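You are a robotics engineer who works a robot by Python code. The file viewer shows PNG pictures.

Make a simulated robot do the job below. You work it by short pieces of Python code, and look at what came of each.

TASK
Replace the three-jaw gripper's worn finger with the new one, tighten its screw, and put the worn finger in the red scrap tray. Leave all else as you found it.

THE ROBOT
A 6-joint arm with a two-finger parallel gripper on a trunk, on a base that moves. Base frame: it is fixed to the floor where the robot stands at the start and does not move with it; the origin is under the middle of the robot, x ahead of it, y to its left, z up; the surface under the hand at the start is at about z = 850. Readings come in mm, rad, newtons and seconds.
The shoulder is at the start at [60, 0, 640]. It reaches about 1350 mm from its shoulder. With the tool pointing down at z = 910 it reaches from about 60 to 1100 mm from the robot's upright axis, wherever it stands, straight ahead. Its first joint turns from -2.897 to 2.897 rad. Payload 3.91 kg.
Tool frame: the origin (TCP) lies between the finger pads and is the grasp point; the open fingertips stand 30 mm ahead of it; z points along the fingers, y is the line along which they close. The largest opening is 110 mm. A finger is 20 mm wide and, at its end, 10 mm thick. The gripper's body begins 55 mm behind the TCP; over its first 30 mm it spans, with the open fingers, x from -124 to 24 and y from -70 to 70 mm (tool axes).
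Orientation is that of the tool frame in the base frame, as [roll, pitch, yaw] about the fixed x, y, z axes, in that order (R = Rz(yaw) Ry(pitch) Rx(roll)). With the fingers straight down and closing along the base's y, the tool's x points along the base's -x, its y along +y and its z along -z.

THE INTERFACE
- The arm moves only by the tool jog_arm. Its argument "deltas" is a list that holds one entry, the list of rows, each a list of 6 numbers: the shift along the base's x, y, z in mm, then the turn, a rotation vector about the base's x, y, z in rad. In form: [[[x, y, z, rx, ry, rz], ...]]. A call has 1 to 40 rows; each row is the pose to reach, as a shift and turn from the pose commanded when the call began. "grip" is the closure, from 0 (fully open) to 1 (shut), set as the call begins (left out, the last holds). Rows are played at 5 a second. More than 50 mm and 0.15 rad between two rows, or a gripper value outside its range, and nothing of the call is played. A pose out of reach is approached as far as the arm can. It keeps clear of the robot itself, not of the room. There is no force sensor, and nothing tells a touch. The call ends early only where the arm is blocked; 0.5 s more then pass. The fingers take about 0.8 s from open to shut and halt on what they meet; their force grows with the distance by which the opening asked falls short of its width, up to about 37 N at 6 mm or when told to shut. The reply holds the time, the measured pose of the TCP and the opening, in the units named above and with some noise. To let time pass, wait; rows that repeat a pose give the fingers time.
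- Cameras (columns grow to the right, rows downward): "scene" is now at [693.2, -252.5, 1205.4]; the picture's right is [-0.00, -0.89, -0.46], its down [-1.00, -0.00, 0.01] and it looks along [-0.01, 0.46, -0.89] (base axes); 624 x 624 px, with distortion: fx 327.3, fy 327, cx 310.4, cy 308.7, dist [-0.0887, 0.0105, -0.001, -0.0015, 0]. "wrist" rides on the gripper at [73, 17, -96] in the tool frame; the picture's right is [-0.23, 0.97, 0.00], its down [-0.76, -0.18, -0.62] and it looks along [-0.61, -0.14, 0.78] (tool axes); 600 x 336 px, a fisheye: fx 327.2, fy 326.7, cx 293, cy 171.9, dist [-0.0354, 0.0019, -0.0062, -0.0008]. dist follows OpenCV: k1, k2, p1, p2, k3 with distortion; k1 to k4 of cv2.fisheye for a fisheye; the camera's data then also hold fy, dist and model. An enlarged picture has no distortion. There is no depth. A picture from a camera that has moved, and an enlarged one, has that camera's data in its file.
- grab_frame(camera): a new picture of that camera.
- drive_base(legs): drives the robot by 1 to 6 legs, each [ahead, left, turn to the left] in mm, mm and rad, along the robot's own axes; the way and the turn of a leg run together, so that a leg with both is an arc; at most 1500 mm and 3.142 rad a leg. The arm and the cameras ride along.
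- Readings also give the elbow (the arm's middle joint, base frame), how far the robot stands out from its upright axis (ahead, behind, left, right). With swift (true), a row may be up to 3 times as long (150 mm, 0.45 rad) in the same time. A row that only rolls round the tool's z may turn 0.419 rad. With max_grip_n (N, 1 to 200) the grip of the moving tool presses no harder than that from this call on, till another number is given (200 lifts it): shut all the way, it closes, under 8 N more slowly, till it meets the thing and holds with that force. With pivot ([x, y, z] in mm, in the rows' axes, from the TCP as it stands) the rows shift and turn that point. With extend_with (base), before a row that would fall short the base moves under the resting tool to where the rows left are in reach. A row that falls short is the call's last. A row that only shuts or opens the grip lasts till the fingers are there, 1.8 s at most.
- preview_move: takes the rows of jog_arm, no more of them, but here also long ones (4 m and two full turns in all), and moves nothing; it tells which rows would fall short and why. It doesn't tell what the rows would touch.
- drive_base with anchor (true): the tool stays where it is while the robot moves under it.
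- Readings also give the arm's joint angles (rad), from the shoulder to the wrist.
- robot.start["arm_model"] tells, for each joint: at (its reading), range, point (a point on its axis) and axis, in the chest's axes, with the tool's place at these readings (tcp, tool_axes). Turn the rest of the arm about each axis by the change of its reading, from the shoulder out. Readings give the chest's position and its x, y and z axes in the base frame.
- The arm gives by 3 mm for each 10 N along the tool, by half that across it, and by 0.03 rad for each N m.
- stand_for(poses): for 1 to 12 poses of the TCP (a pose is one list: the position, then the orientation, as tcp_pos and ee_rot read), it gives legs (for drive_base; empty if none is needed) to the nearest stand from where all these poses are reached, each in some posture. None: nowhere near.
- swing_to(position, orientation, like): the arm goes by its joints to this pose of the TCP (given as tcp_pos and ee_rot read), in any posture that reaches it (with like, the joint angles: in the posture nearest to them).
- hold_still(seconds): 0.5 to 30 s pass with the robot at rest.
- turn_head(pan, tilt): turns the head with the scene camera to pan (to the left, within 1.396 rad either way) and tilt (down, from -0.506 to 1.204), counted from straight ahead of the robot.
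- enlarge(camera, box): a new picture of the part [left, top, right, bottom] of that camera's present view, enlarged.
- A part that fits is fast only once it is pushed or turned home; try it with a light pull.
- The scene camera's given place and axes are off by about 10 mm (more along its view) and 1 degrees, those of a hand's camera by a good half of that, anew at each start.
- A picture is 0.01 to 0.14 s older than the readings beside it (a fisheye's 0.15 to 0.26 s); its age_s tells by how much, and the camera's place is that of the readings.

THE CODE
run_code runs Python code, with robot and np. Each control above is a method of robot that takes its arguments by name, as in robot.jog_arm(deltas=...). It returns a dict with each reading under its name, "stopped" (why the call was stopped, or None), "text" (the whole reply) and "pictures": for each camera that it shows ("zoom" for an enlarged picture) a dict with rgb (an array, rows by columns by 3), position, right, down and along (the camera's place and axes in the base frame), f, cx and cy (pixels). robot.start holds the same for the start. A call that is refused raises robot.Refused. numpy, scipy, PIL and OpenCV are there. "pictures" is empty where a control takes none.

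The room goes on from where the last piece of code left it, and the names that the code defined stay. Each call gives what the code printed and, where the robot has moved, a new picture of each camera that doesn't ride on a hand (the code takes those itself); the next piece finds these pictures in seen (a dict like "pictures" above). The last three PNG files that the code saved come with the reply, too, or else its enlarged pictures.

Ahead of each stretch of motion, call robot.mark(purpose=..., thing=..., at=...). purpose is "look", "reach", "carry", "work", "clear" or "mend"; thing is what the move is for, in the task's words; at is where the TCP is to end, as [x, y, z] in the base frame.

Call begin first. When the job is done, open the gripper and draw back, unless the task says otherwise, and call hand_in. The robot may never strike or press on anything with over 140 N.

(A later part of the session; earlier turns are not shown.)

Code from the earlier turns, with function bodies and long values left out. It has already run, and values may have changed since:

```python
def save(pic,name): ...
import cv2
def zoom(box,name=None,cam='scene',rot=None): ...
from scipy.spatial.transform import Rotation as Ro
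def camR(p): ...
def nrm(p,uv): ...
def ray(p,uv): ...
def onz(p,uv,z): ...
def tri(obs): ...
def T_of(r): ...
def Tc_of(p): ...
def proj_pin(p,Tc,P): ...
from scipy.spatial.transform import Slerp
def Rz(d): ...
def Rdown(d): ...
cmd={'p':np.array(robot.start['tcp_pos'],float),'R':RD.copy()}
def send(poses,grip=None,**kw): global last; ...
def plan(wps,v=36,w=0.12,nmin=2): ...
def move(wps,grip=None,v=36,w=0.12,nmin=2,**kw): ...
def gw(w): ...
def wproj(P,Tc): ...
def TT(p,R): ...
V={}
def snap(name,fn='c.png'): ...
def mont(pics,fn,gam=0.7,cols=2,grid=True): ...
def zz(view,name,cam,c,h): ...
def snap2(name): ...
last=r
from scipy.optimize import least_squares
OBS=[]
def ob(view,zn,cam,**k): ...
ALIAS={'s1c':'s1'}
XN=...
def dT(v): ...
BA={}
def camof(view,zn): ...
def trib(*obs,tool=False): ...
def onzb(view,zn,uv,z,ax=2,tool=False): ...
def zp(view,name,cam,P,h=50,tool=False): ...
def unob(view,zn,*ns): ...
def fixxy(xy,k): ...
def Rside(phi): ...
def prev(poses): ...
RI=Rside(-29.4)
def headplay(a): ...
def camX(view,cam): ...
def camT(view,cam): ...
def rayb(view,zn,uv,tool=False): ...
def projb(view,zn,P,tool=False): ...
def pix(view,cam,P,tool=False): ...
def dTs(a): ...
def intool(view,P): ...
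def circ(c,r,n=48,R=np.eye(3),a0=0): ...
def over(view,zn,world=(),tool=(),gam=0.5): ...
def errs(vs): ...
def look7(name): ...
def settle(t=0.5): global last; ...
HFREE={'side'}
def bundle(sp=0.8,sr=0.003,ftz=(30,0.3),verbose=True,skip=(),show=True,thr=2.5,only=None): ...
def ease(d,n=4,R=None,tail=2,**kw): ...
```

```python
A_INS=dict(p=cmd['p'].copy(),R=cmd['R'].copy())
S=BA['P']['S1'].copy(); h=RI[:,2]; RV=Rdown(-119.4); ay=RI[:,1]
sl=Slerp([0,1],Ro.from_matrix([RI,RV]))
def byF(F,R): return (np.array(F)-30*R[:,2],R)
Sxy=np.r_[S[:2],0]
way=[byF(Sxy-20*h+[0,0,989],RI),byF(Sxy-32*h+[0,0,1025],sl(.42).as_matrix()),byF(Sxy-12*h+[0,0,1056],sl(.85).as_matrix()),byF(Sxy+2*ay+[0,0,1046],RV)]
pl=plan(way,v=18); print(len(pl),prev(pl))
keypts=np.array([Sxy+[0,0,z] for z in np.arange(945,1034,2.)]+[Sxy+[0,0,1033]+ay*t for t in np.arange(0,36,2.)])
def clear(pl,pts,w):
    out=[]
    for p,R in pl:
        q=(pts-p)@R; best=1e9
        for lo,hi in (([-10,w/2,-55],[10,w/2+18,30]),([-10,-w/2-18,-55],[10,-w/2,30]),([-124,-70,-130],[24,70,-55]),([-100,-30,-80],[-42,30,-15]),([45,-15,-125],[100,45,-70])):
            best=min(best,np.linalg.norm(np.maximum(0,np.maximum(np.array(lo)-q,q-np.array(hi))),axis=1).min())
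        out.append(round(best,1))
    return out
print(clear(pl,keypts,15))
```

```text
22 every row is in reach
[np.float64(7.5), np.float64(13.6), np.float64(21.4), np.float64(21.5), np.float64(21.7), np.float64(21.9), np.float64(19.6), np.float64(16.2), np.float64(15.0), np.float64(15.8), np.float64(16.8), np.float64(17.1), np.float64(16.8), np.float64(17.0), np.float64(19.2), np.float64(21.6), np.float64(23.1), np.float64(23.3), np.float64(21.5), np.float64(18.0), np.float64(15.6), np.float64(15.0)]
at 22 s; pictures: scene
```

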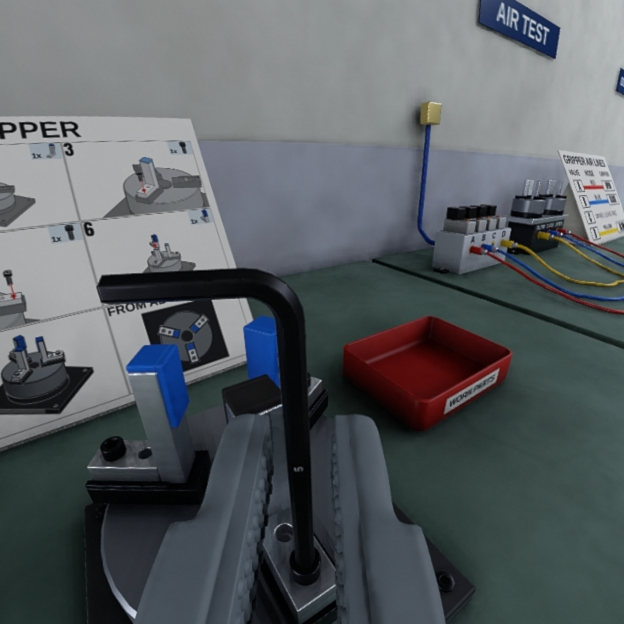

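```python
robot.mark(purpose='reach',thing='hex key, from above',at=[592,-6.5,1033])
r=send(pl); print(r['joint angles'],r.get("joints allow a turn about the tool's z of")); settle()
p,s=snap2('s11'); BA['Hlast']=np.eye(4)
a=zp('s11','A','C',S,50); b=zp('s11','B','W',S,45); c=zp('s11','C','C',Sxy+[0,0,1030]+12*ay,75); d=zp('s11','D','W',Sxy+[0,0,1030]+15*ay,65)
mont([a,b,c,d],'a.png',gam=0.55); save(p,'c.png')
```

```text
t 27.2 rows 22 tcp [ 589.5   -6.  1079.5] err [-2.19  0.85  3.5 ] rot mrad [-3.02 -1.28 -0.67] w 15.2  
[0.01, -0.11, 0.0, 1.67, -0.003, 1.58, 2.073] [0.873, -5.061]
t 27.7 err [-1.89  0.95  3.3 ] [-3.02 -1.28 -0.67] w 15.2
at 28 s; pictures: scene, a.png, c.png
```

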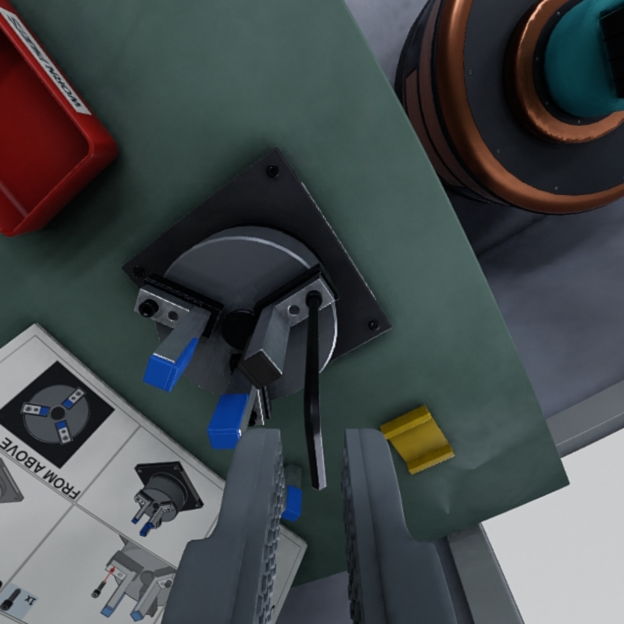

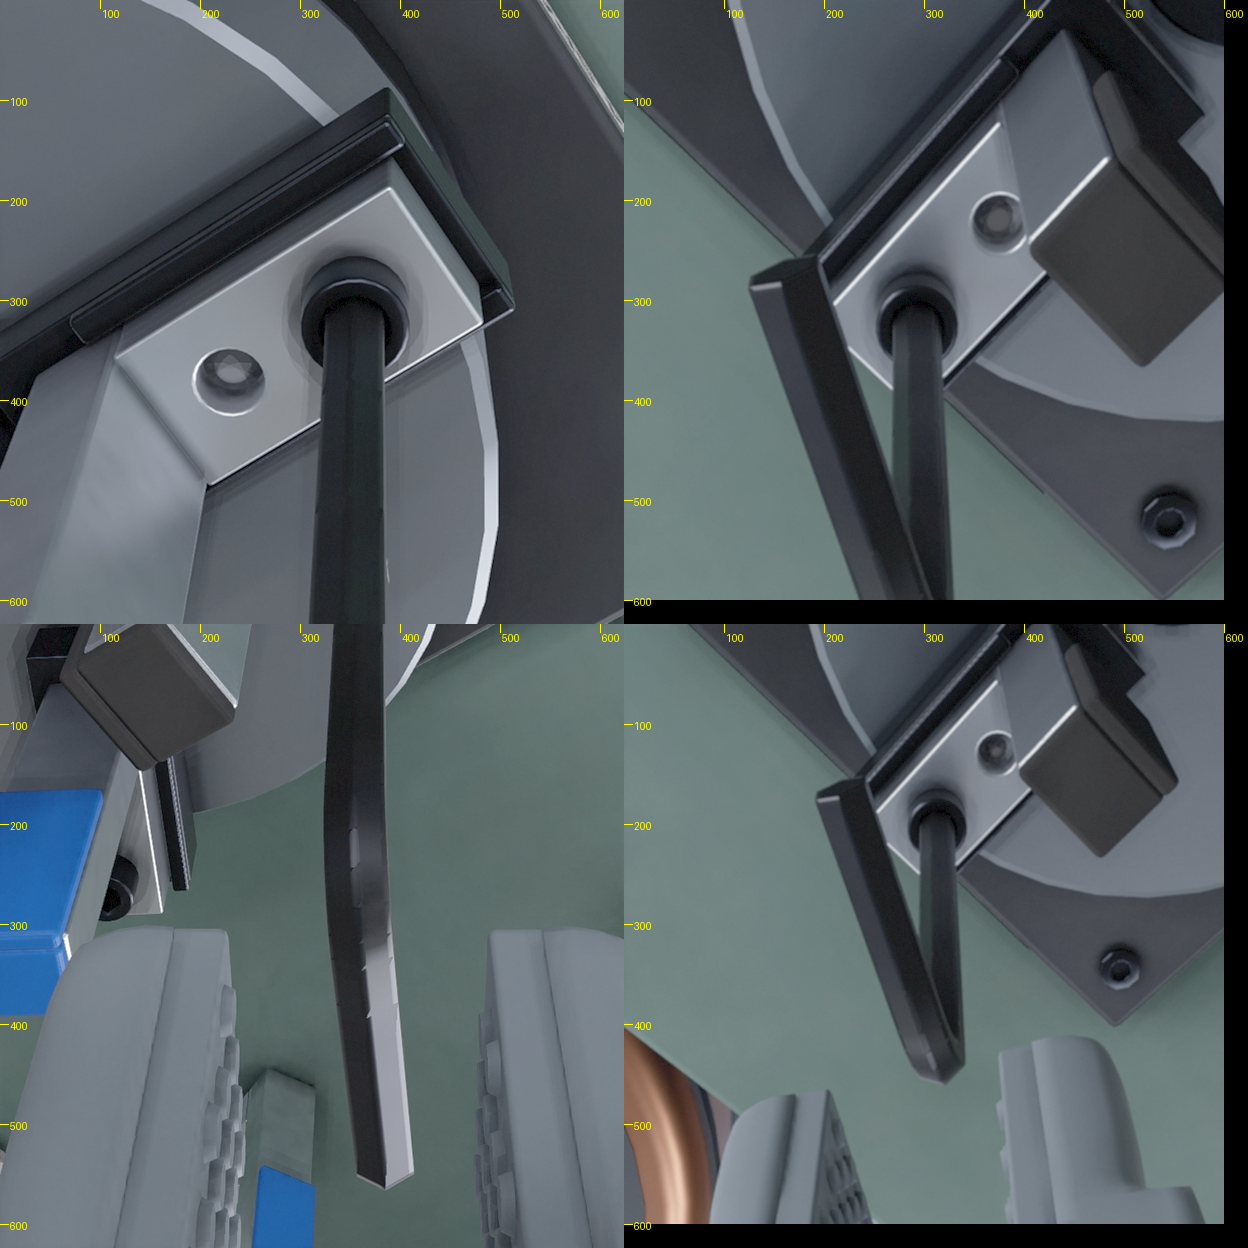

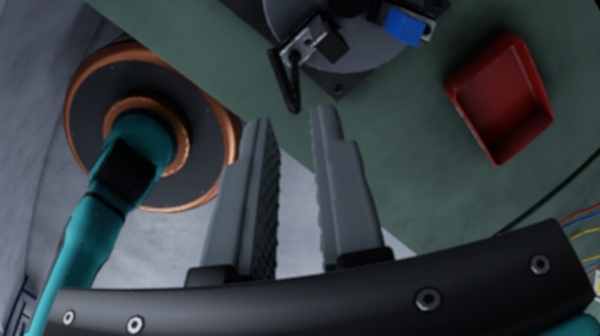

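```python
ob('s11','A','C',F1m=(390,188),F1p=(481,323),G1m=(117,358),G1p=(211,484),H1=(228,381),S1=(355.5,329))
ob('s11','B','W',G1p=(375,123),H1=(372,222),PA=(546,522),C1p=(485,158),C1m=(405,241),S1=(293,326),E1=(156,283),E1m=(126,288))
ob('s11','C','C',E1=(386,564),E1m=(413,549),fmp=(227,306),fmm=(490,307)); ob('s11','D','W',fpm=(205,466),fpp=(376,430))
bundle(only=('s11',),show=('S1','E1','E1m'))
S=BA['P']['S1'].copy()
KL,KS=91.9,32.3
def linedist(o,d,a,b):
    n=np.cross(d,b-a); return np.dot(a-o,n)/np.linalg.norm(n)
def keyR(x): return Ro.from_rotvec([x[0],x[1],0]).as_matrix()@Rz(x[2])
def fitkey(view,longs,shorts,ends,piv,az0):
    def res(x):
        R=keyR(x); tip=piv-R@[0,0,2.15]+[0,0,x[3]]; K=lambda q:tip+R@np.array(q,float); out=[]
        for zn,uv in longs: out.append(linedist(*rayb(view,zn,uv),K([0,0,0]),K([0,0,80])))
        for zn,uv in shorts: out.append(linedist(*rayb(view,zn,uv),K([0,0,KL]),K([30,0,KL])))
        for P,q in ends: out+=list(K(q)-P)
        return np.r_[out,x[3]/3]
    so=least_squares(res,[0,0,az0,0]); print('tilt deg',np.degrees(so.x[:2]),'az',so.x[2],'dz',so.x[3],'res',so.fun); return keyR(so.x),so.x
KR,kx=fitkey('s11',[('A',(348.5,600)),('A',(353.5,400)),('C',(359,76)),('B',(296,450))],[('C',(377,476))],[(BA['P']['E1'],[KS,0,KL+2.8]),(BA['P']['E1m'],[KS,-2.5,KL+1.44])],S-[0,0,2.15],60)
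errs(['s11'])
```

```text
rms 2.8525535467214405 finger [ 9.39  0.8  29.97 -0.08]
 big s11 B C1p [-23.29  23.19]
 big s11 B C1m [35.67 34.58]
s11 [-1.19  0.82  0.09] [-1.26  2.32  1.33] head [-0.3   1.55  0.26 -0.74 -0.37  0.01]
A [-107.41   39.16  -43.94] [  3.02 -18.66   7.88]
C [-69.89  -2.87 -32.62] [  1.82 -22.5    4.91]
W [ 67.01  15.09 -86.09] [18.32 -1.37  6.88]
{'E1': [604.3, 21.5, 1036.4], 'E1m': [602.3, 22.5, 1035.1], 'S1': [590.6, -8.4, 945.5]}
tilt deg [-0.37  0.2 ] az 68.56565589522152 dz 0.8702096440656897 res [ 0.16  0.13  0.37  0.03 -1.5  -1.67  0.76  0.12  2.73 -1.13  0.05  0.29]
s11 real [-1.8 -0.5  3.2 -1.6 -3.5 -2. ] read [-1.9  0.9  3.3 -3.  -1.3 -0.7] wcam [-0.7  0.3  2.8 -4.6 -4.5  1.6]
at 28 s; pictures: none, as the robot has not moved
```

```python
unob('s11','B','C1p','C1m'); ob('s11','B','W',C1p=(405,241)); HFREE.add('s11')
bundle(only=('s11','s4'),show=('S1','E1','E1m'))
S=BA['P']['S1'].copy()
KR,kx=fitkey('s11',[('A',(348.5,600)),('A',(353.5,400)),('C',(359,76)),('B',(296,450))],[('C',(377,476))],[(BA['P']['E1'],[KS,0,KL+2.8]),(BA['P']['E1m'],[KS,2.5,KL+1.44])],S-[0,0,2.15],60)
errs(['s11'])
def keylines(R,piv,dz=0):
    tip=piv-R@[0,0,2.15]+[0,0,dz]; L=[]
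    for a in range(6):
        c,s_=2.887*np.cos(a*np.pi/3),2.887*np.sin(a*np.pi/3)
        L.append(tip+np.array([[c,s_,4],[c,s_,KL-8]])@R.T); L.append(tip+np.array([[8,s_,KL-c],[KS,s_,KL-c]])@R.T)
    return L
L=keylines(KR,S-[0,0,2.15],kx[3])
mont([over('s11',k,L) for k in 'ABCD'],'a.png',gam=1)
```

```text
rms 0.4559157963765512 finger [ 9.4   0.82 29.97 -0.03]
s11 [-0.37  1.08  0.3 ] [ 0.02  0.42 -0.1 ] head [-0.8   1.97  0.14 -0.72 -0.54 -0.21]
s4 [ 0.01  0.1  -0.49] [-0.08 -1.28  0.64] head [-0.25  0.68  0.08 -0.16 -0.18 -0.  ]
A [-107.25   39.05  -44.29] [  5.72 -19.02   6.66]
C [-69.72  -3.21 -32.85] [  3.68 -22.25   4.94]
W [ 67.63  15.08 -85.8 ] [13.82 -0.3   7.63]
{'E1': [604.9, 22.1, 1035.9], 'E1m': [602.8, 23.0, 1034.6], 'S1': [590.6, -8.5, 945.3]}
tilt deg [-0.78  0.32] az 64.61495949814012 dz 0.6907203780666844 res [-0.03  0.05  0.12  0.14 -0.1   0.11 -0.08  0.   -0.06  0.01 -0.07  0.23]
s11 real [-1.1  0.1  3.  -2.6 -1.5 -0.6] read [-1.9  0.9  3.3 -3.  -1.3 -0.7] wcam [-0.7  0.3  2.8 -4.6 -4.5  1.6]
at 28 s; pictures: a.png
```

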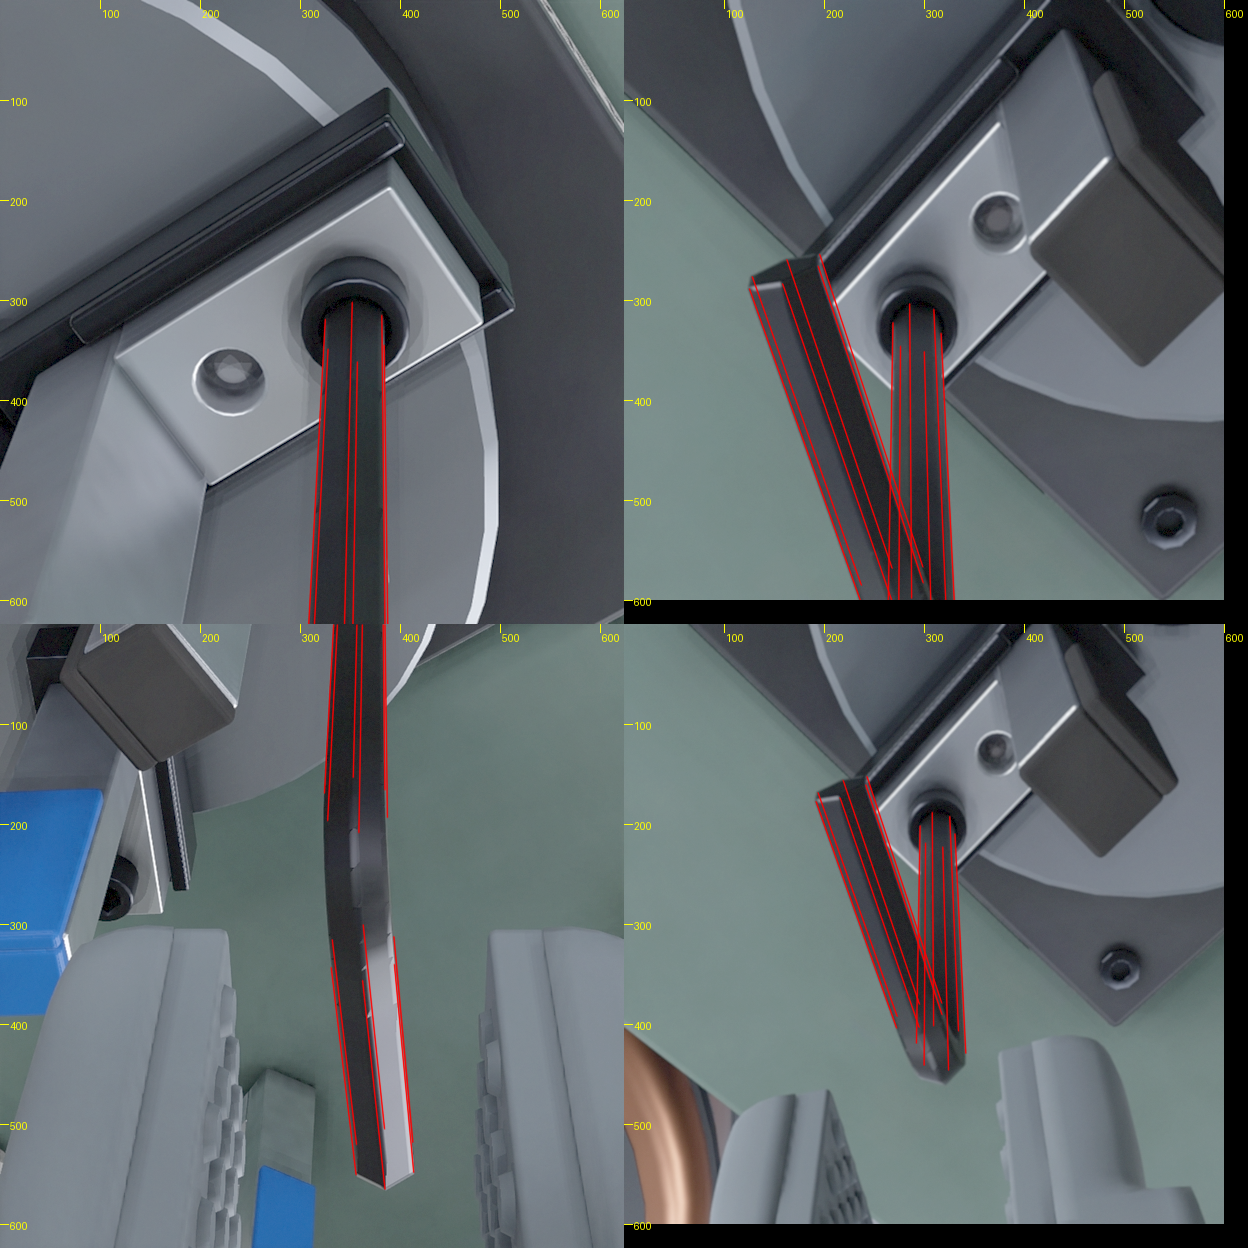

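```python
def bundle(sp=0.8,sr=0.003,ftz=(30,0.3),verbose=True,skip=(),show=True,thr=2.5,only=None):
    O=[o for o in OBS if o[0] not in skip]
    views=sorted({ALIAS.get(o[0],o[0]) for o in O}); cams=sorted({o[1] for o in O}); names=sorted({o[2] for o in O if o[2][0]!='f'})
    P0={}
    for n in names:
        if n in BA['P']: P0[n]=BA['P'][n]; continue
        A=np.eye(3)*1e-6;b=(np.array([0,0,30]) if n[0]=='t' else np.array([600,0,940]))*1e-6
        for v,c,m,xy,f,zn in O:
            if m==n:
                Tc=(np.eye(4) if n[0]=='t' else V[v]['T'])@BA['X'][c]; d=Tc[:3,:3]@np.r_[xy,1]; d/=np.linalg.norm(d); M=np.eye(3)-np.outer(d,d);A=A+M;b=b+M@Tc[:3,3]
        P0[n]=np.linalg.solve(A,b)
    nv,nc,npn=len(views),len(cams),len(names); i0=6*(nv+nc); i1=i0+3*npn; pv=BA.get('prev',{})
    x0=np.r_[np.concatenate([pv.get(('v',v),np.zeros(6)) for v in views]),np.concatenate([pv.get(('c',c),np.zeros(6)) for c in cams]),np.concatenate([P0[n] for n in names]),BA.get('o',np.zeros(3)),9.4,0.6,30,0]
    isf=np.array([o[2][0]=='f' for o in O]); ist=np.array([o[2][0]=='t' for o in O]); vi=np.array([views.index(ALIAS.get(o[0],o[0])) for o in O]); ci=np.array([cams.index(o[1]) for o in O])
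    pi=np.array([0 if o[2][0]=='f' else names.index(o[2]) for o in O]); XY=np.array([o[3] for o in O]); F=np.array([o[4] for o in O]); isw=np.array([o[1]=='W' for o in O])
    sx=np.array([(1 if o[2][1]=='p' else -1) if o[2][0]=='f' else 0 for o in O]); sy=np.array([(1 if o[2][2]=='p' else -1) if o[2][0]=='f' else 0 for o in O]); ww=np.array([V[o[0]]['w'] for o in O])
    sg=np.where(isf|np.array([o[2][:2]=='C1' for o in O]),3.,1.5); TV=np.array([V[v]['T'] for v in views]); XX=np.array([XN[c] for c in cams])
    sv=np.array([np.r_[[3]*3,[.008]*3] if v[-1]=='w' else np.r_[[sp]*3,[sr]*3] for v in views])
    def unpack(x): return TV@dTs(x[:6*nv].reshape(-1,6)),XX@dTs(x[6*nv:i0].reshape(-1,6)),x[i0:i1].reshape(-1,3),x[i1:i1+3],x[-4:]
    def res(x):
        Tv,X,P,o,(a,dd,t,da)=unpack(x); Ti=np.linalg.inv(Tv)[vi]
        Ph=np.c_[P[pi],np.ones(len(O))]; pt=np.einsum('nij,nj->ni',Ti,Ph); pt[ist]=Ph[ist]
        near=np.where(isw,sx,-sx)
        pt[isf]=np.c_[a*sx+da*sx*near,(ww/2+dd)*sy,np.full(len(O),t),np.ones(len(O))][isf]
        pt[~isw,:3]-=(Ti[:,:3,:3]@o)[~isw]
        q=np.einsum('nij,nj->ni',np.linalg.inv(X)[ci],pt)
        out=((q[:,:2]/q[:,2:3]-XY)*(F/sg)[:,None]).ravel()
        return np.r_[out,(x[:6*nv].reshape(-1,6)/sv).ravel(),(x[6*nv:i0].reshape(-1,6)/np.r_[[10]*3,[.02]*3]).ravel(),o/5,(t-ftz[0])/ftz[1],da/.3,(x[i0:i1]-x0[i0:i1])/300]
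    so=least_squares(res,x0,loss='soft_l1',f_scale=2,x_scale='jac',max_nfev=60); x=so.x
    Tv,X,P,o,fp=unpack(x); BA['T'].update(zip(views,Tv)); BA['P'].update(zip(names,P)); BA.update(X=dict(zip(cams,X)),fp=fp,o=o)
    BA['prev']={**{('v',v):x[6*i:6*i+6] for i,v in enumerate(views)},**{('c',c):x[6*(nv+i):6*(nv+i)+6] for i,c in enumerate(cams)}}
    if verbose:
        rr=so.fun[:2*len(O)].reshape(-1,2); print('rms',np.sqrt((rr**2).mean()),'finger',fp,'o',o)
        for ob_,e in zip(O,rr):
            if np.abs(e).max()>thr: print(' big',ob_[0],ob_[5],ob_[2],e)
        for i,v in enumerate(views):
            if only is None or v in only: print(v,x[6*i:6*i+3],x[6*i+3:6*i+6]*1000)
        for i,c in enumerate(cams): print(c,X[i][:3,3],x[6*(nv+i)+3:6*(nv+i)+6]*1000)
        if show: print({n:BA['P'][n].round(1).tolist() for n in names if show is True or n in show})
def toolT(view): return BA['T'].get(ALIAS.get(view,view),V[view]['T'])
def camX(view,cam):
    X=BA['X'][cam].copy()
    if cam!='W': X[:3,3]+=toolT(view)[:3,:3].T@BA['o']
    return X
bundle(thr=1.8)
S=BA['P']['S1'].copy()
KR,kx=fitkey('s11',[('A',(348.5,600)),('A',(353.5,400)),('C',(359,76)),('B',(296,450))],[('C',(377,476))],[(BA['P']['E1'],[KS,0,KL+2.8]),(BA['P']['E1m'],[KS,2.5,KL+1.44])],S-[0,0,2.15],60)
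errs(['s0','s1','s2','s3','s4','s5','s6','s7b','s11'])
```

```text
rms 0.46156536547634314 finger [ 9.41  0.87 29.98 -0.29] o [-0.88 -2.28 -1.35]
 big s4 C tKL [ 0.71 -1.97]
 big s11 B H1 [2.04 0.13]
s0 [-0.21  0.08 -0.06] [0.41 0.72 1.53]
s1 [ 0.31  0.11 -0.07] [-1.25 -0.8  -0.27]
s11 [-0.34  1.1   0.13] [-0.08 -0.02 -0.32]
s1w [0.75 0.31 0.11] [-1.27 -6.46  1.34]
s2 [-0.23 -0.09 -0.22] [ 1.99 -2.16 -0.86]
s2w [-0.73 -0.83 -1.02] [ 1.37 -1.93 -3.46]
s3 [ 0.34 -0.61  1.04] [0.51 1.4  0.36]
s3w [ 0.9  -0.85  0.25] [ 0.13 -2.29  1.8 ]
s4 [ 0.06  0.38 -0.4 ] [-0.14 -1.63  0.71]
s5 [-0.48 -1.56  0.38] [-2.51  1.36  1.73]
s5w [-3.88 -0.21 -3.6 ] [ 1.55 -1.09 -0.71]
s6 [0.06 0.94 0.27] [1.69 0.59 0.94]
s6w [-2.16  1.07  0.28] [ 1.83 -0.17  2.9 ]
s7b [ 0.59  0.31 -0.97] [ 0.59 -0.25  0.8 ]
A [-106.76   41.29  -46.06] [  8.27 -19.46   6.88]
C [-68.02  -1.72 -34.56] [  6.   -23.67   5.81]
W [ 67.49  15.02 -86.06] [14.    0.31  7.63]
{'C1m': [613.2, -14.9, 987.8], 'C1p': [612.3, 0.3, 987.6], 'E1': [604.9, 21.9, 1036.4], 'E1m': [602.8, 22.9, 1035.1], 'F1m': [582.3, -16.9, 939.8], 'F1p': [581.4, -1.5, 939.9], 'F2': [668.1, 55.7, 939.8], 'G1m': [612.4, -15.1, 939.8], 'G1p': [611.5, 0.3, 939.9], 'H1': [604.5, -7.9, 939.8], 'H3': [669.3, -40.2, 939.7], 'HA': [620.3, 188.7, 863.9], 'HB': [569.3, 185.8, 863.7], 'HC': [616.7, 251.3, 864.1], 'HD': [565.6, 248.1, 864.1], 'K5': [577.7, 224.6, 869.4], 'KT': [574.8, 271.7, 869.1], 'N1': [767.7, 201.0, 859.9], 'N2': [759.9, 214.4, 860.1], 'NB1': [731.7, 180.6, 850.5], 'NH': [756.2, 203.5, 860.2], 'PA': [583.1, -82.0, 865.7], 'PB': [574.4, 63.3, 866.2], 'PC': [709.9, 71.6, 865.9], 'PD': [718.7, -73.7, 864.7], 'Q0': [593.5, -8.7, 945.2], 'Q120': [589.3, -5.8, 945.7], 'Q60': [592.0, -6.0, 946.0], 'S1': [590.6, -8.7, 945.6], 'S2': [671.7, 44.7, 945.1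], 'S3': [677.1, -51.9, 945.0], 'tKL': [46.0, 1.5, 19.7], 'tKR': [46.1, -1.3, 19.6], 'tSm': [-47.2, 32.5, 19.5], 'tSp': [-44.4, 32.3, 19.3]}
tilt deg [-0.83  0.32] az 64.56923695300853 dz 0.8945176698656457 res [-0.02  0.06  0.13  0.17 -0.11  0.11 -0.09 -0.01 -0.06  0.01 -0.08  0.3 ]
s0 real [ 0.2  0.1  0.1  0.2 -1.3 -0.9] read [ 0.   0.   0.   0.6 -2.   0.6] wcam [1.2 0.4 0.1 2.7 1.8 0.1]
s1 real [-0.1  0.8  3.5 -2.9  1.8 -3.6] read [ 0.1  0.6  3.4 -3.6  3.  -3.9] wcam [-0.4  1.5  4.1 -0.4 -0.2 -2.6]
s2 real [-1.1 -0.1  2.3 -5.2 -5.1 -0.4] read [-1.1  0.1  2.1 -2.3 -5.7 -1.3] wcam [-1.1  0.1  2.1 -2.3 -5.7 -1.3]
s3 real [0.4 0.6 0.9 1.2 3.2 0.5] read [ 1.   0.3  1.9 -0.2  2.6  0.9] wcam [ 0.2  1.5  0.8  1.3 -1.5  0.3]
s4 real [-0.5  0.2  1.  -1.9  3.3  0.2] read [-0.9  0.1  0.6 -0.2  3.6  0.9] wcam [ 0.2  0.7  1.   0.8 -2.2  1. ]
s5 real [ 0.3 -0.2  2.1 -1.6  0.5  3.6] read [ 0.7  1.4  1.6 -3.8  0.2  1.1] wcam [-0.1  0.5  3.1 -3.   3.5  5.8]
s6 real [-1.4  0.1  2.6 -3.6 -0.7  0.4] read [-2.1 -0.6  2.7 -4.7 -0.7  2.1] wcam [-1.6  1.4  4.7 -2.9  0.9  5.1]
s7b real [-1.6  0.5  2.5 -1.5  1.3  0.5] read [-0.9 -0.2  3.1 -2.1  1.9  1.1] wcam [-1.5  1.   3.   0.4  1.5  4.6]
s11 real [-1.1  0.1  3.2 -3.1 -1.3 -0.3] read [-1.9  0.9  3.3 -3.  -1.3 -0.7] wcam [-0.7  0.3  2.8 -4.6 -4.5  1.6]
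at 28 s; pictures: none, as the robot has not moved
```

```python
def rv(v): return Ro.from_rotvec(v).as_matrix()
piv=S-[0,0,2.15]; tip=piv-KR@[0,0,2.15]+[0,0,kx[3]]
pg=tip+KR@[0,0,KL]; Rg=KR@np.diag([1.,-1,-1])
E=np.array([-1.1,0.1,2.6]); ER=np.array([-.003,-.0013,0])
print(pg)
robot.mark(purpose='reach',thing='hex key, from above',at=pg.round(1).tolist())
r=move([(pg-E,rv(-ER)@Rg)],v=14); settle()
def lookS(name,P=None,fn='a.png',h=45):
    snap2(name); P=S if P is None else P
    a=zp(name,'A','C',P,50); b=zp(name,'B','W',P,h); mont([a,b],fn,gam=0.55)
lookS('s12'); save(V['s12']['full'],'c.png')
```

```text
[ 591.09   -7.36 1034.09]
t 29.3 rows 6 tcp [ 592.    -7.6 1034. ] err [-0.19 -0.14  2.51] rot mrad [-0.45  0.52 -0.98] w 15.2  
t 29.8 err [-0.39 -0.04  2.61] [-0.45  0.52 -0.98] w 15.2
at 30 s; pictures: scene, a.png, c.png
```

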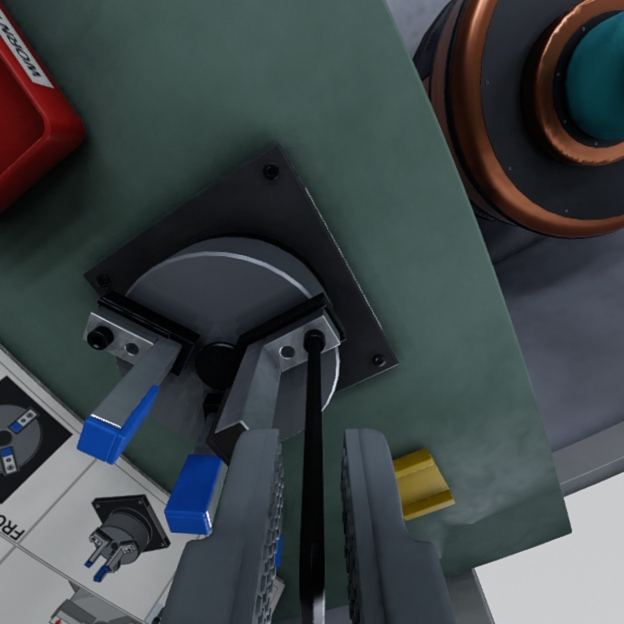

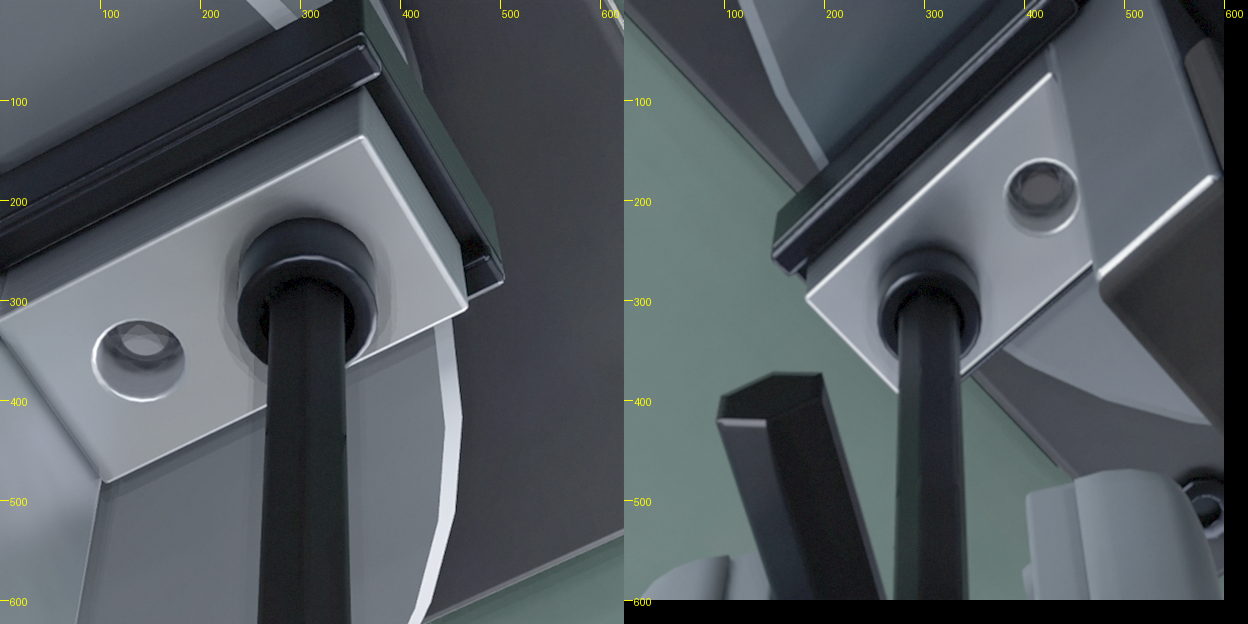

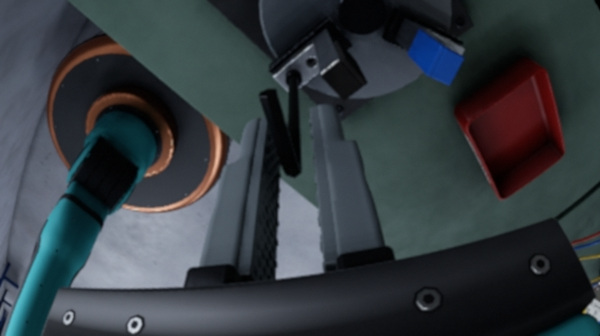

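```python
def pose(view,verbose=True,P=None,sp=0.8,sr=0.003):
    P={**BA['P'],**(P or {})}
    O=[o for o in OBS if o[0]==view and o[2] in P and o[2][0] not in 'tf']
    def res(x):
        T=V[view]['T']@dT(x); Ti=np.linalg.inv(T); out=[]
        for v,c,n,xy,f,zn in O:
            p=P[n]-(0 if c=='W' else BA['o']); q=np.linalg.inv(BA['X'][c])@Ti@np.r_[p,1]; out+=list((q[:2]/q[2]-xy)*f/1.5)
        return np.r_[out,x/np.r_[[sp]*3,[sr]*3]]
    so=least_squares(res,np.zeros(6),loss='soft_l1',f_scale=2,x_scale=[1,1,1,.01,.01,.01]); T=V[view]['T']@dT(so.x); BA['T'][view]=T; C=V[view]['cmd']
    if verbose: print(view,'rms',np.sqrt((so.fun[:-6]**2).mean()).round(2),'max',np.abs(so.fun[:-6]).max().round(1),'tcp',T[:3,3],'real-cmd',T[:3,3]-C[:3,3],Ro.from_matrix(T[:3,:3]@C[:3,:3].T).as_rotvec()*1000)
    return T
ob('s12','A','C',F1m=(362,136),F1p=(467,308),G1p=(106,481),H1=(138,360),S1=(307,316))
ob('s12','B','W',F1p=(183,297),G1p=(427,74),H1=(417,196),S1=(305,316),E1=(142,423),E1m=(94,421))
pose('s12')
print('tip',intool('s12',tip),'top',intool('s12',pg),'E1',intool('s12',BA['P']['E1']))
```

```text
s12 rms 0.72 max 1.8 tcp [ 591.52   -7.47 1033.52] real-cmd [-0.67 -0.01  2.03] [0.64 1.16 0.67]
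tip [-0.3  -0.09 91.33] top [-0.09 -0.44 -0.57] E1 [32.24 -0.56 -3.31]
at 30 s; pictures: none, as the robot has not moved
```

```python
robot.mark(purpose='reach',thing='hex key, from above',at=[591.5,-7.5,1033.5])
r=send([(cmd['p'],cmd['R'])],grip=1.0)
robot.mark(purpose='work',thing='loosen the worn finger\'s screw',at=[590.6,-8.7,1033])
E=np.array([-0.67,0,2.03]); ER=np.array([0.0006,0.0012,0])
psi=64.57-180
def Rc(psi): return rv(-ER)@Rdown(psi)
pv0=np.r_[S[:2],1033.5-0.6]-E
r=move([(pv0,Rc(psi+6)),(pv0,Rc(psi+20))],v=2,w=0.08); psi+=20; settle()
lookS('s13'); print(last['joint angles'])
```

```text
t 30.4 rows 1 tcp [ 591.6   -7.9 1034. ] err [-0.59 -0.44  2.51] rot mrad [-0.45  0.52 -0.98] w 4.0  
t 32.6 rows 7 tcp [ 589.9   -9.  1034.5] err [-1.36 -0.34  3.63] rot mrad [-3.05  5.15  1.96] w 4.0  
t 33.1 err [0.14 0.26 5.43] [-3.05  5.15  1.96] w 4.0
[0.014, -0.113, 0.0, 1.752, -0.003, 1.503, 1.648]
at 33 s; pictures: scene, a.png
```

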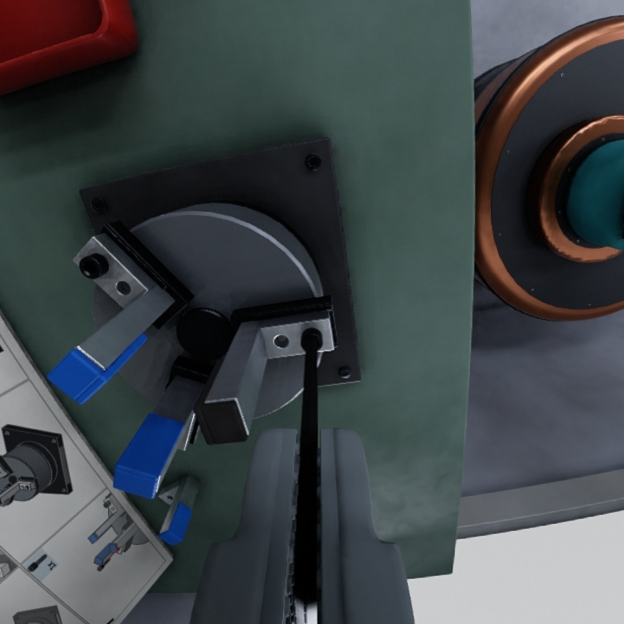

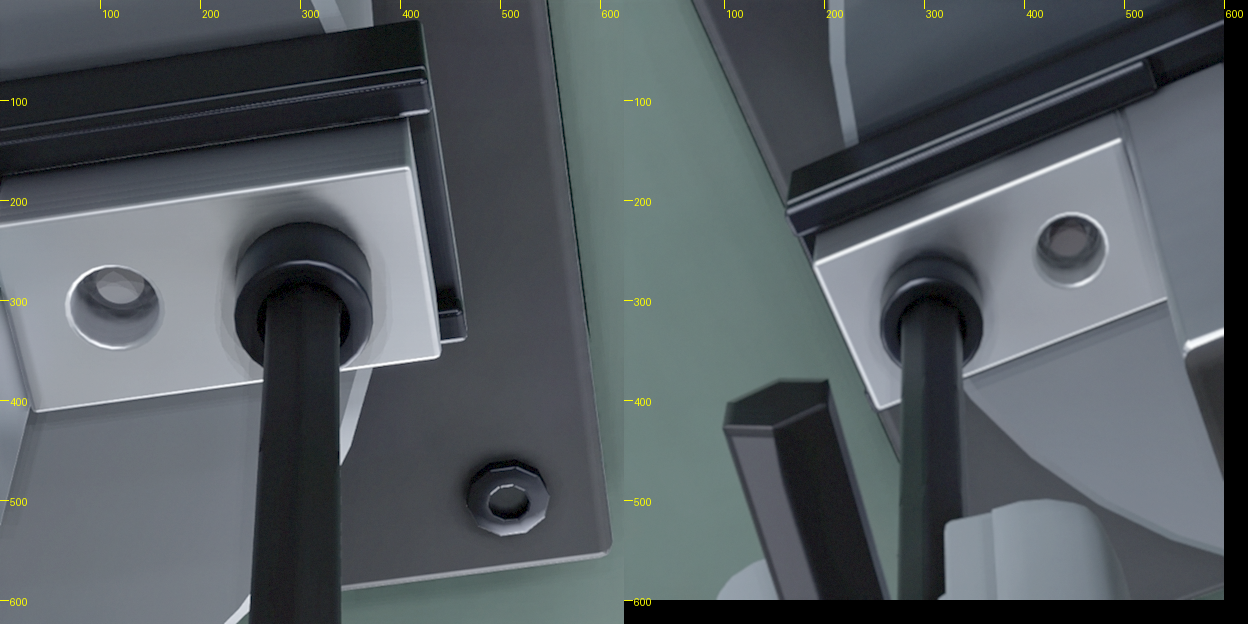

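```python
ob('s13','A','C',F1m=(408,168),F1p=(439,356),G1p=(36,410),H1=(114,307),S1=(303.5,320),PB=(508,500))
ob('s13','B','W',F1p=(191,264),F1m=(255,408),G1p=(496,141),H1=(448,249),S1=(308,326))
unob('s13','A','S1'); unob('s13','B','S1')
pose('s13')
print('screw top',trib(('s13','A',(303.5,320)),('s13','B',(308,326))),'in tool',intool('s13',S))
print('E1 tool: before',onzb('s12','B',(142,423),-3.3,tool=True),'now',onzb('s13','B',(150,430),-3.3,tool=True))
a=V['s13']['z']['A']['rgb'][220:400,215:395]; b=V['s12']['z']['A']['rgb'][220:400,215:395]
mont([cv2.resize(np.asarray(x).astype(np.uint8),(624,624),interpolation=cv2.INTER_CUBIC) for x in (b,a)],'a.png',gam=0.4,grid=False)
```

```text
s13 rms 0.49 max 0.8 tcp [ 590.77   -8.28 1034.62] real-cmd [-0.48  0.39  3.75] [0.35 5.07 2.87]
screw top (array([590.53,  -8.59, 945.46]), [0.0, 0.0]) in tool [-0.35  0.19 89.01]
E1 tool: before [32.21 -0.53 -3.3 ] now [32.41 -0.13 -3.3 ]
at 33 s; pictures: a.png
```

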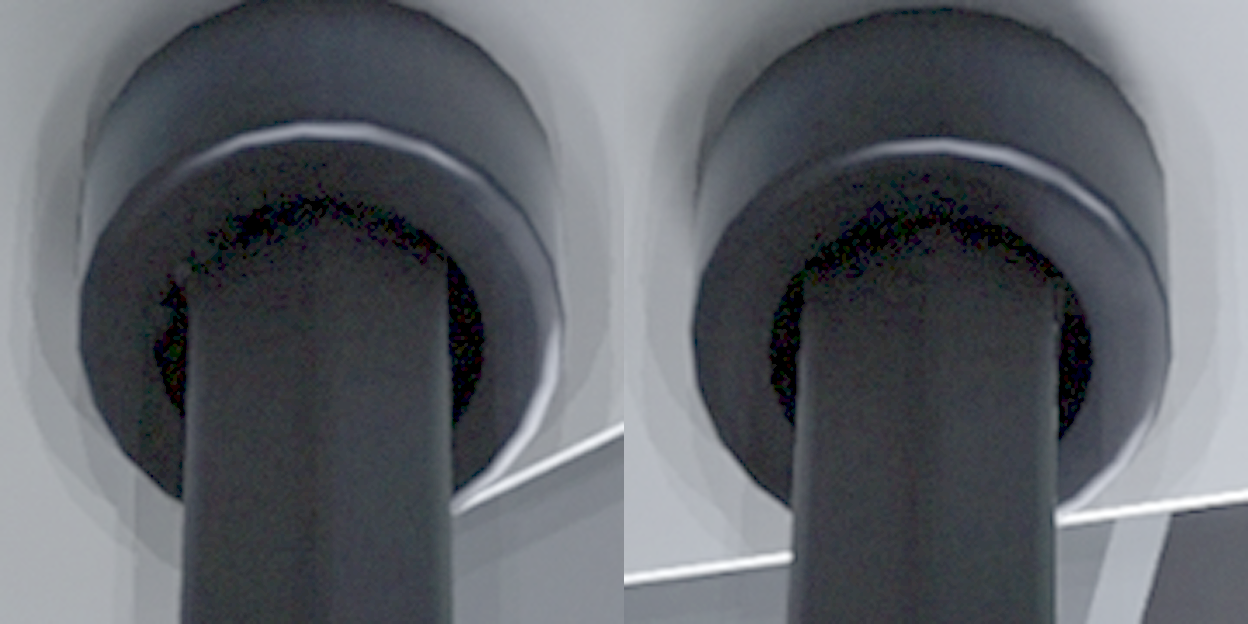

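```python
def roll(a0,a1,step=22.):
    n=int(np.ceil(abs(a1-a0)/step))+1
    k=np.arange(n)+.5; vel=np.minimum(1,np.minimum(k,n-k)/1.5)
    while abs(a1-a0)*vel.max()/vel.sum()>23.8:
        n+=1; k=np.arange(n)+.5; vel=np.minimum(1,np.minimum(k,n-k)/1.5)
    return list(a0+(a1-a0)*np.cumsum(vel)/vel.sum())
robot.mark(purpose='work',thing='unscrew the worn finger\'s screw',at=[590.6,-8.7,1034])
pv=pv0+[0,0,-0.8]
rows=[(pv,Rc(psi+5))]+[(pv,Rc(a)) for a in roll(psi+5,158)]
r=send(rows); psi=158; settle(); print(last['joint angles'])
lookS('s14')
```

```text
t 36.4 rows 14 tcp [ 589.7   -8.9 1034.3] err [-1.56 -0.24  4.23] rot mrad [3.   0.23 1.97] w 4.0  
t 36.9 err [-1.66 -0.24  4.23] [3.   0.23 1.97] w 4.0
[0.017, -0.115, 0.0, 1.758, 0.002, 1.494, -2.777]
at 37 s; pictures: scene, a.png
```

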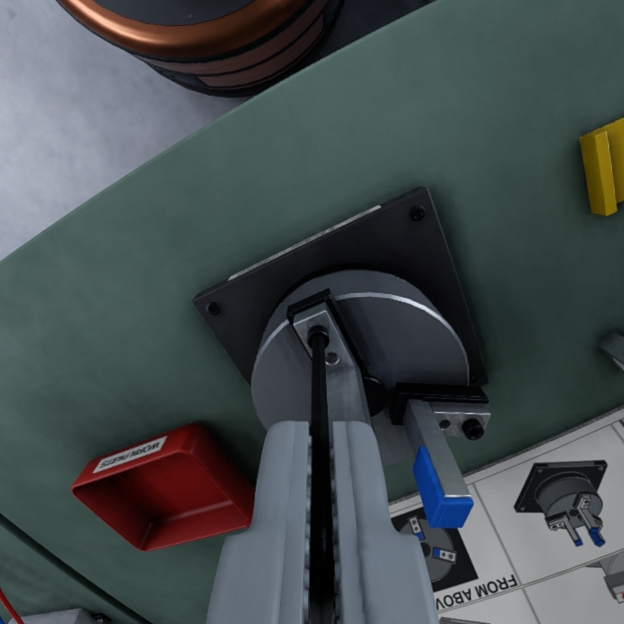

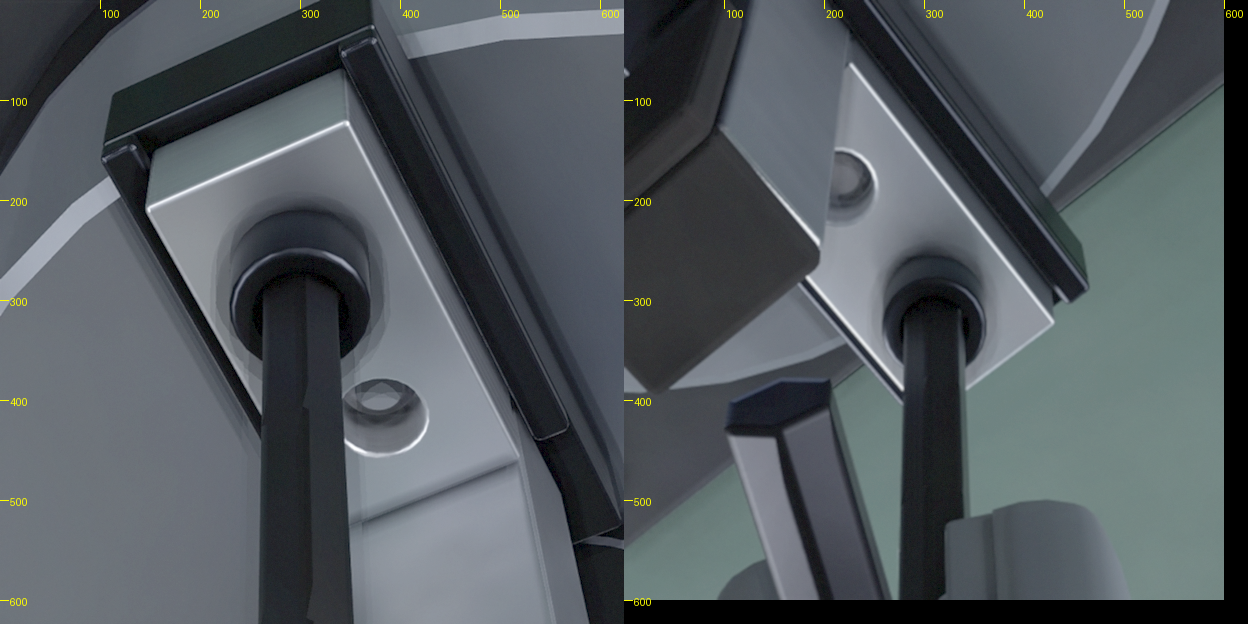

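```python
ob('s14','A','C',F1m=(148,209),F1p=(347,122),G1p=(518,458),H1=(383,417))
ob('s14','B','W',F1p=(429,322),G1p=(226,64),C1p=(195,243))
T=pose('s14')
print('screw top',trib(('s14','A',(300,308)),('s14','B',(310.5,325))),'in tool',intool('s14',S))
print('E1 tool',onzb('s14','B',(153,437),-3.3,tool=True))
def scr(view,dz,zs='AB',S_=None,extra=()):
    S_=S if S_ is None else S_
    return [over(view,k,[circ(S_+[0,0,dz-.3],5),circ(S_+[0,0,dz-6],5)]+list(extra)) for k in zs]
def crop(a,c,h): return cv2.resize(np.asarray(a).astype(np.uint8)[c[1]-h:c[1]+h,c[0]-h:c[0]+h],(624,624),interpolation=cv2.INTER_CUBIC)
mont([crop(x,(303,300),110) for x in scr('s13',0)+scr('s14',0)],'a.png',gam=1,grid=False)
```

```text
s14 rms 39.5 max 87.9 tcp [ 588.56    1.03 1044.03] real-cmd [-2.7   9.7  13.96] [-61.35  29.67   9.45]
screw top (array([586.02,  -4.85, 955.98]), [0.05, 0.05]) in tool [ 5.78  1.57 98.74]
E1 tool [32.05 -0.09 -3.3 ]
at 37 s; pictures: a.png
```

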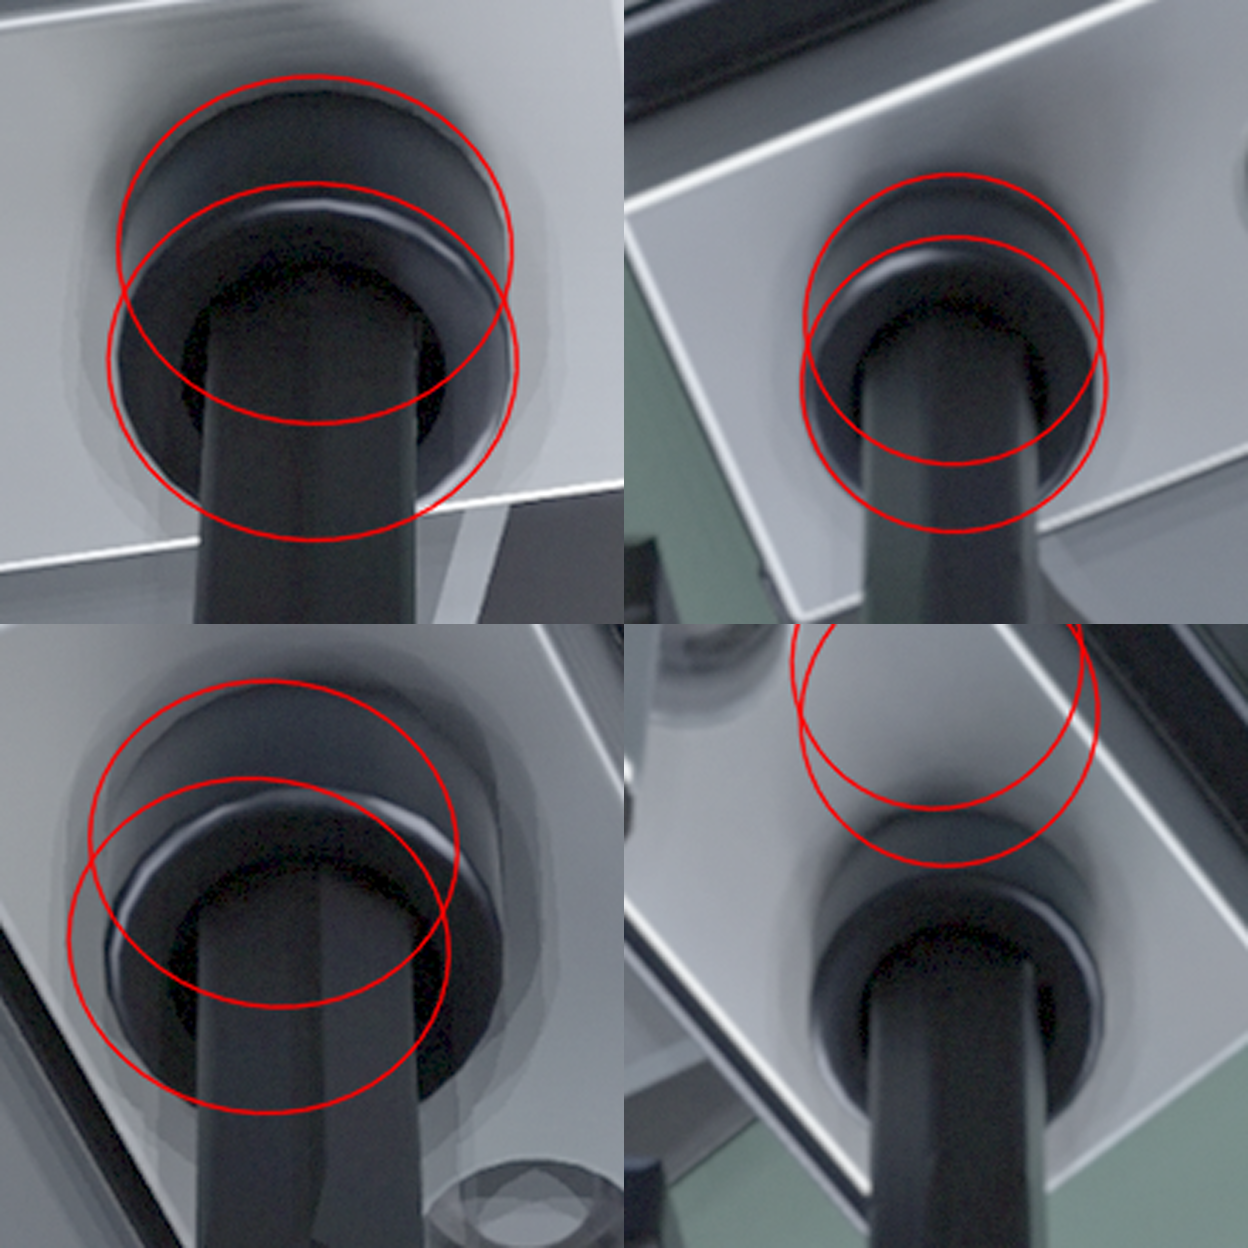

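```python
unob('s14','B','F1p','G1p','C1p'); ob('s14','B','W',F1m=(429,322),G1m=(226,64),C1m=(195,243))
T=pose('s14')
print('screw top',trib(('s14','A',(300,308)),('s14','B',(310.5,325))),'in tool',intool('s14',S))
def scr(view,dz,zs='AB',S_=None,extra=()):
    S_=S if S_ is None else S_
    return [over(view,k,[circ(S_+[0,0,dz-.1],4.8),circ(S_+[0,0,dz-5.6],4.8)]+list(extra)) for k in zs]
mont([crop(x,(303,300),110) for x in scr('s13',0)+scr('s14',0)],'a.png',gam=1,grid=False)
```

```text
s14 rms 0.63 max 1.3 tcp [ 590.     -8.39 1034.02] real-cmd [-1.25  0.28  3.95] [ 1.77 -4.95  2.54]
screw top (array([590.51,  -8.76, 945.85]), [0.0, 0.0]) in tool [ 0.18  0.34 88.41]
at 37 s; pictures: a.png
```

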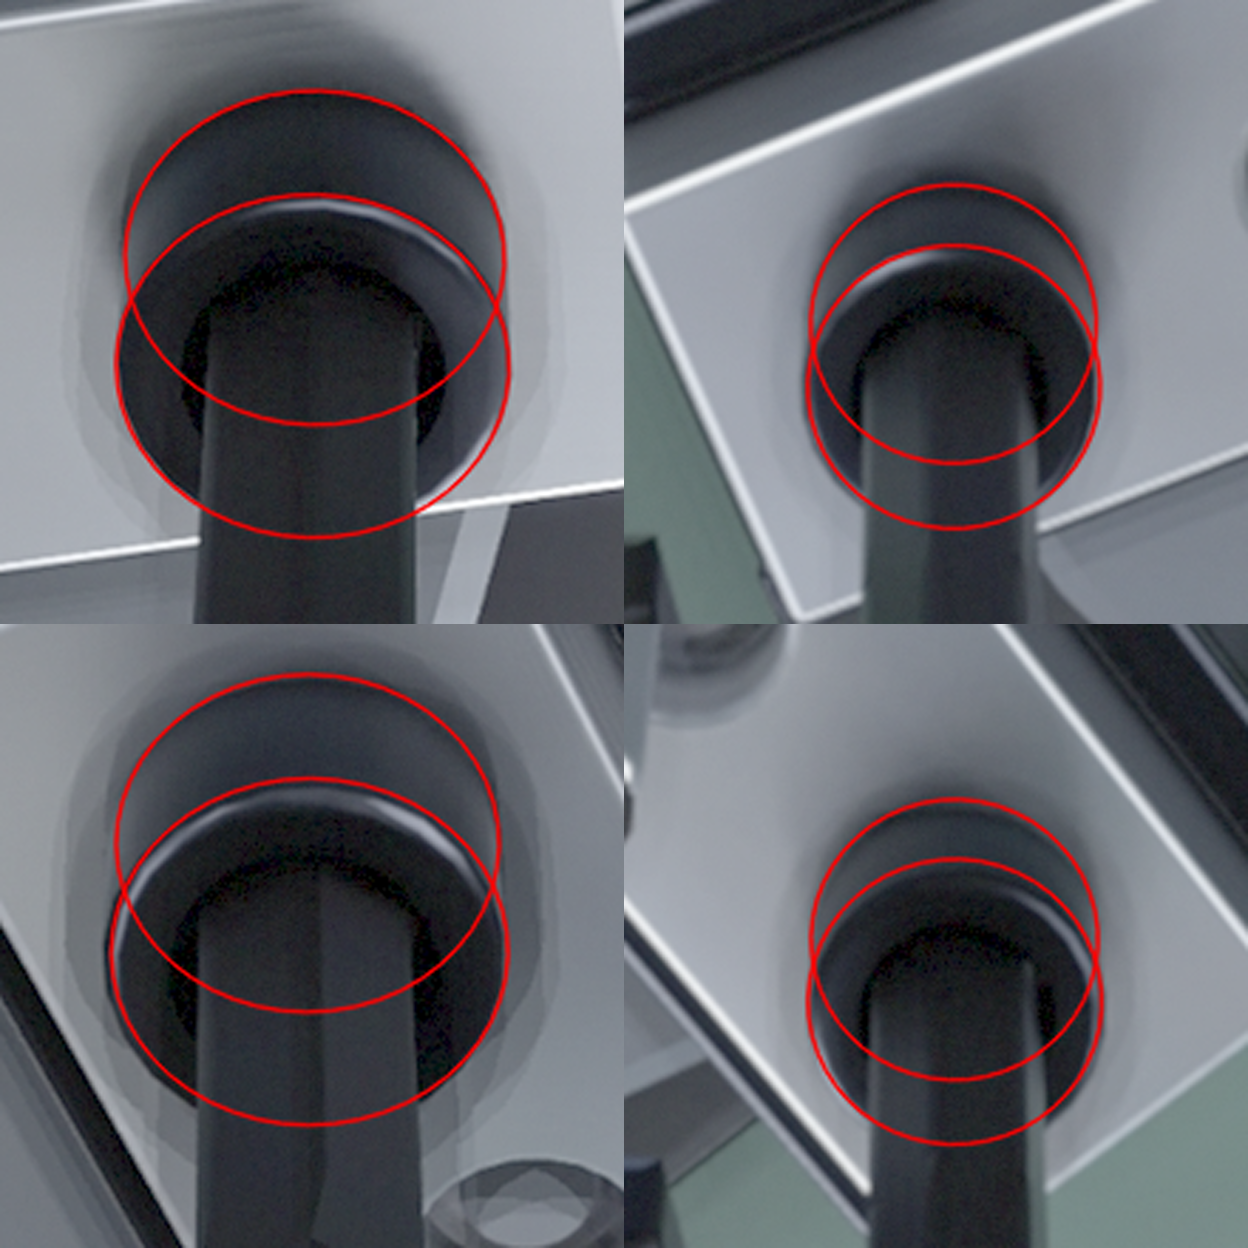

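```python
robot.mark(purpose='work',thing='unscrew the worn finger\'s screw',at=[590.6,-8.7,1039])
rows=[(pv+[0,0,2],Rc(155)),(pv+[0,0,6],Rc(154)),(pv+[0,0,8],Rc(153))]+[(pv+[0,0,8],Rc(a)) for a in roll(153,-146)]+[(pv+[0,0,6.5],Rc(-146))]
r=send(rows); psi=-146; settle(); print(last['joint angles'])
lookS('s15')
```

```text
t 41.9 rows 19 tcp [ 590.5   -8.9 1040.5] err [-0.76 -0.24  3.93] rot mrad [4.13 2.39 2.59] w 4.0  
t 42.4 err [-0.86 -0.24  3.93] [4.13 2.39 2.59] w 4.0
[0.016, -0.112, 0.0, 1.745, 0.002, 1.508, 2.529]
at 42 s; pictures: scene, a.png
```

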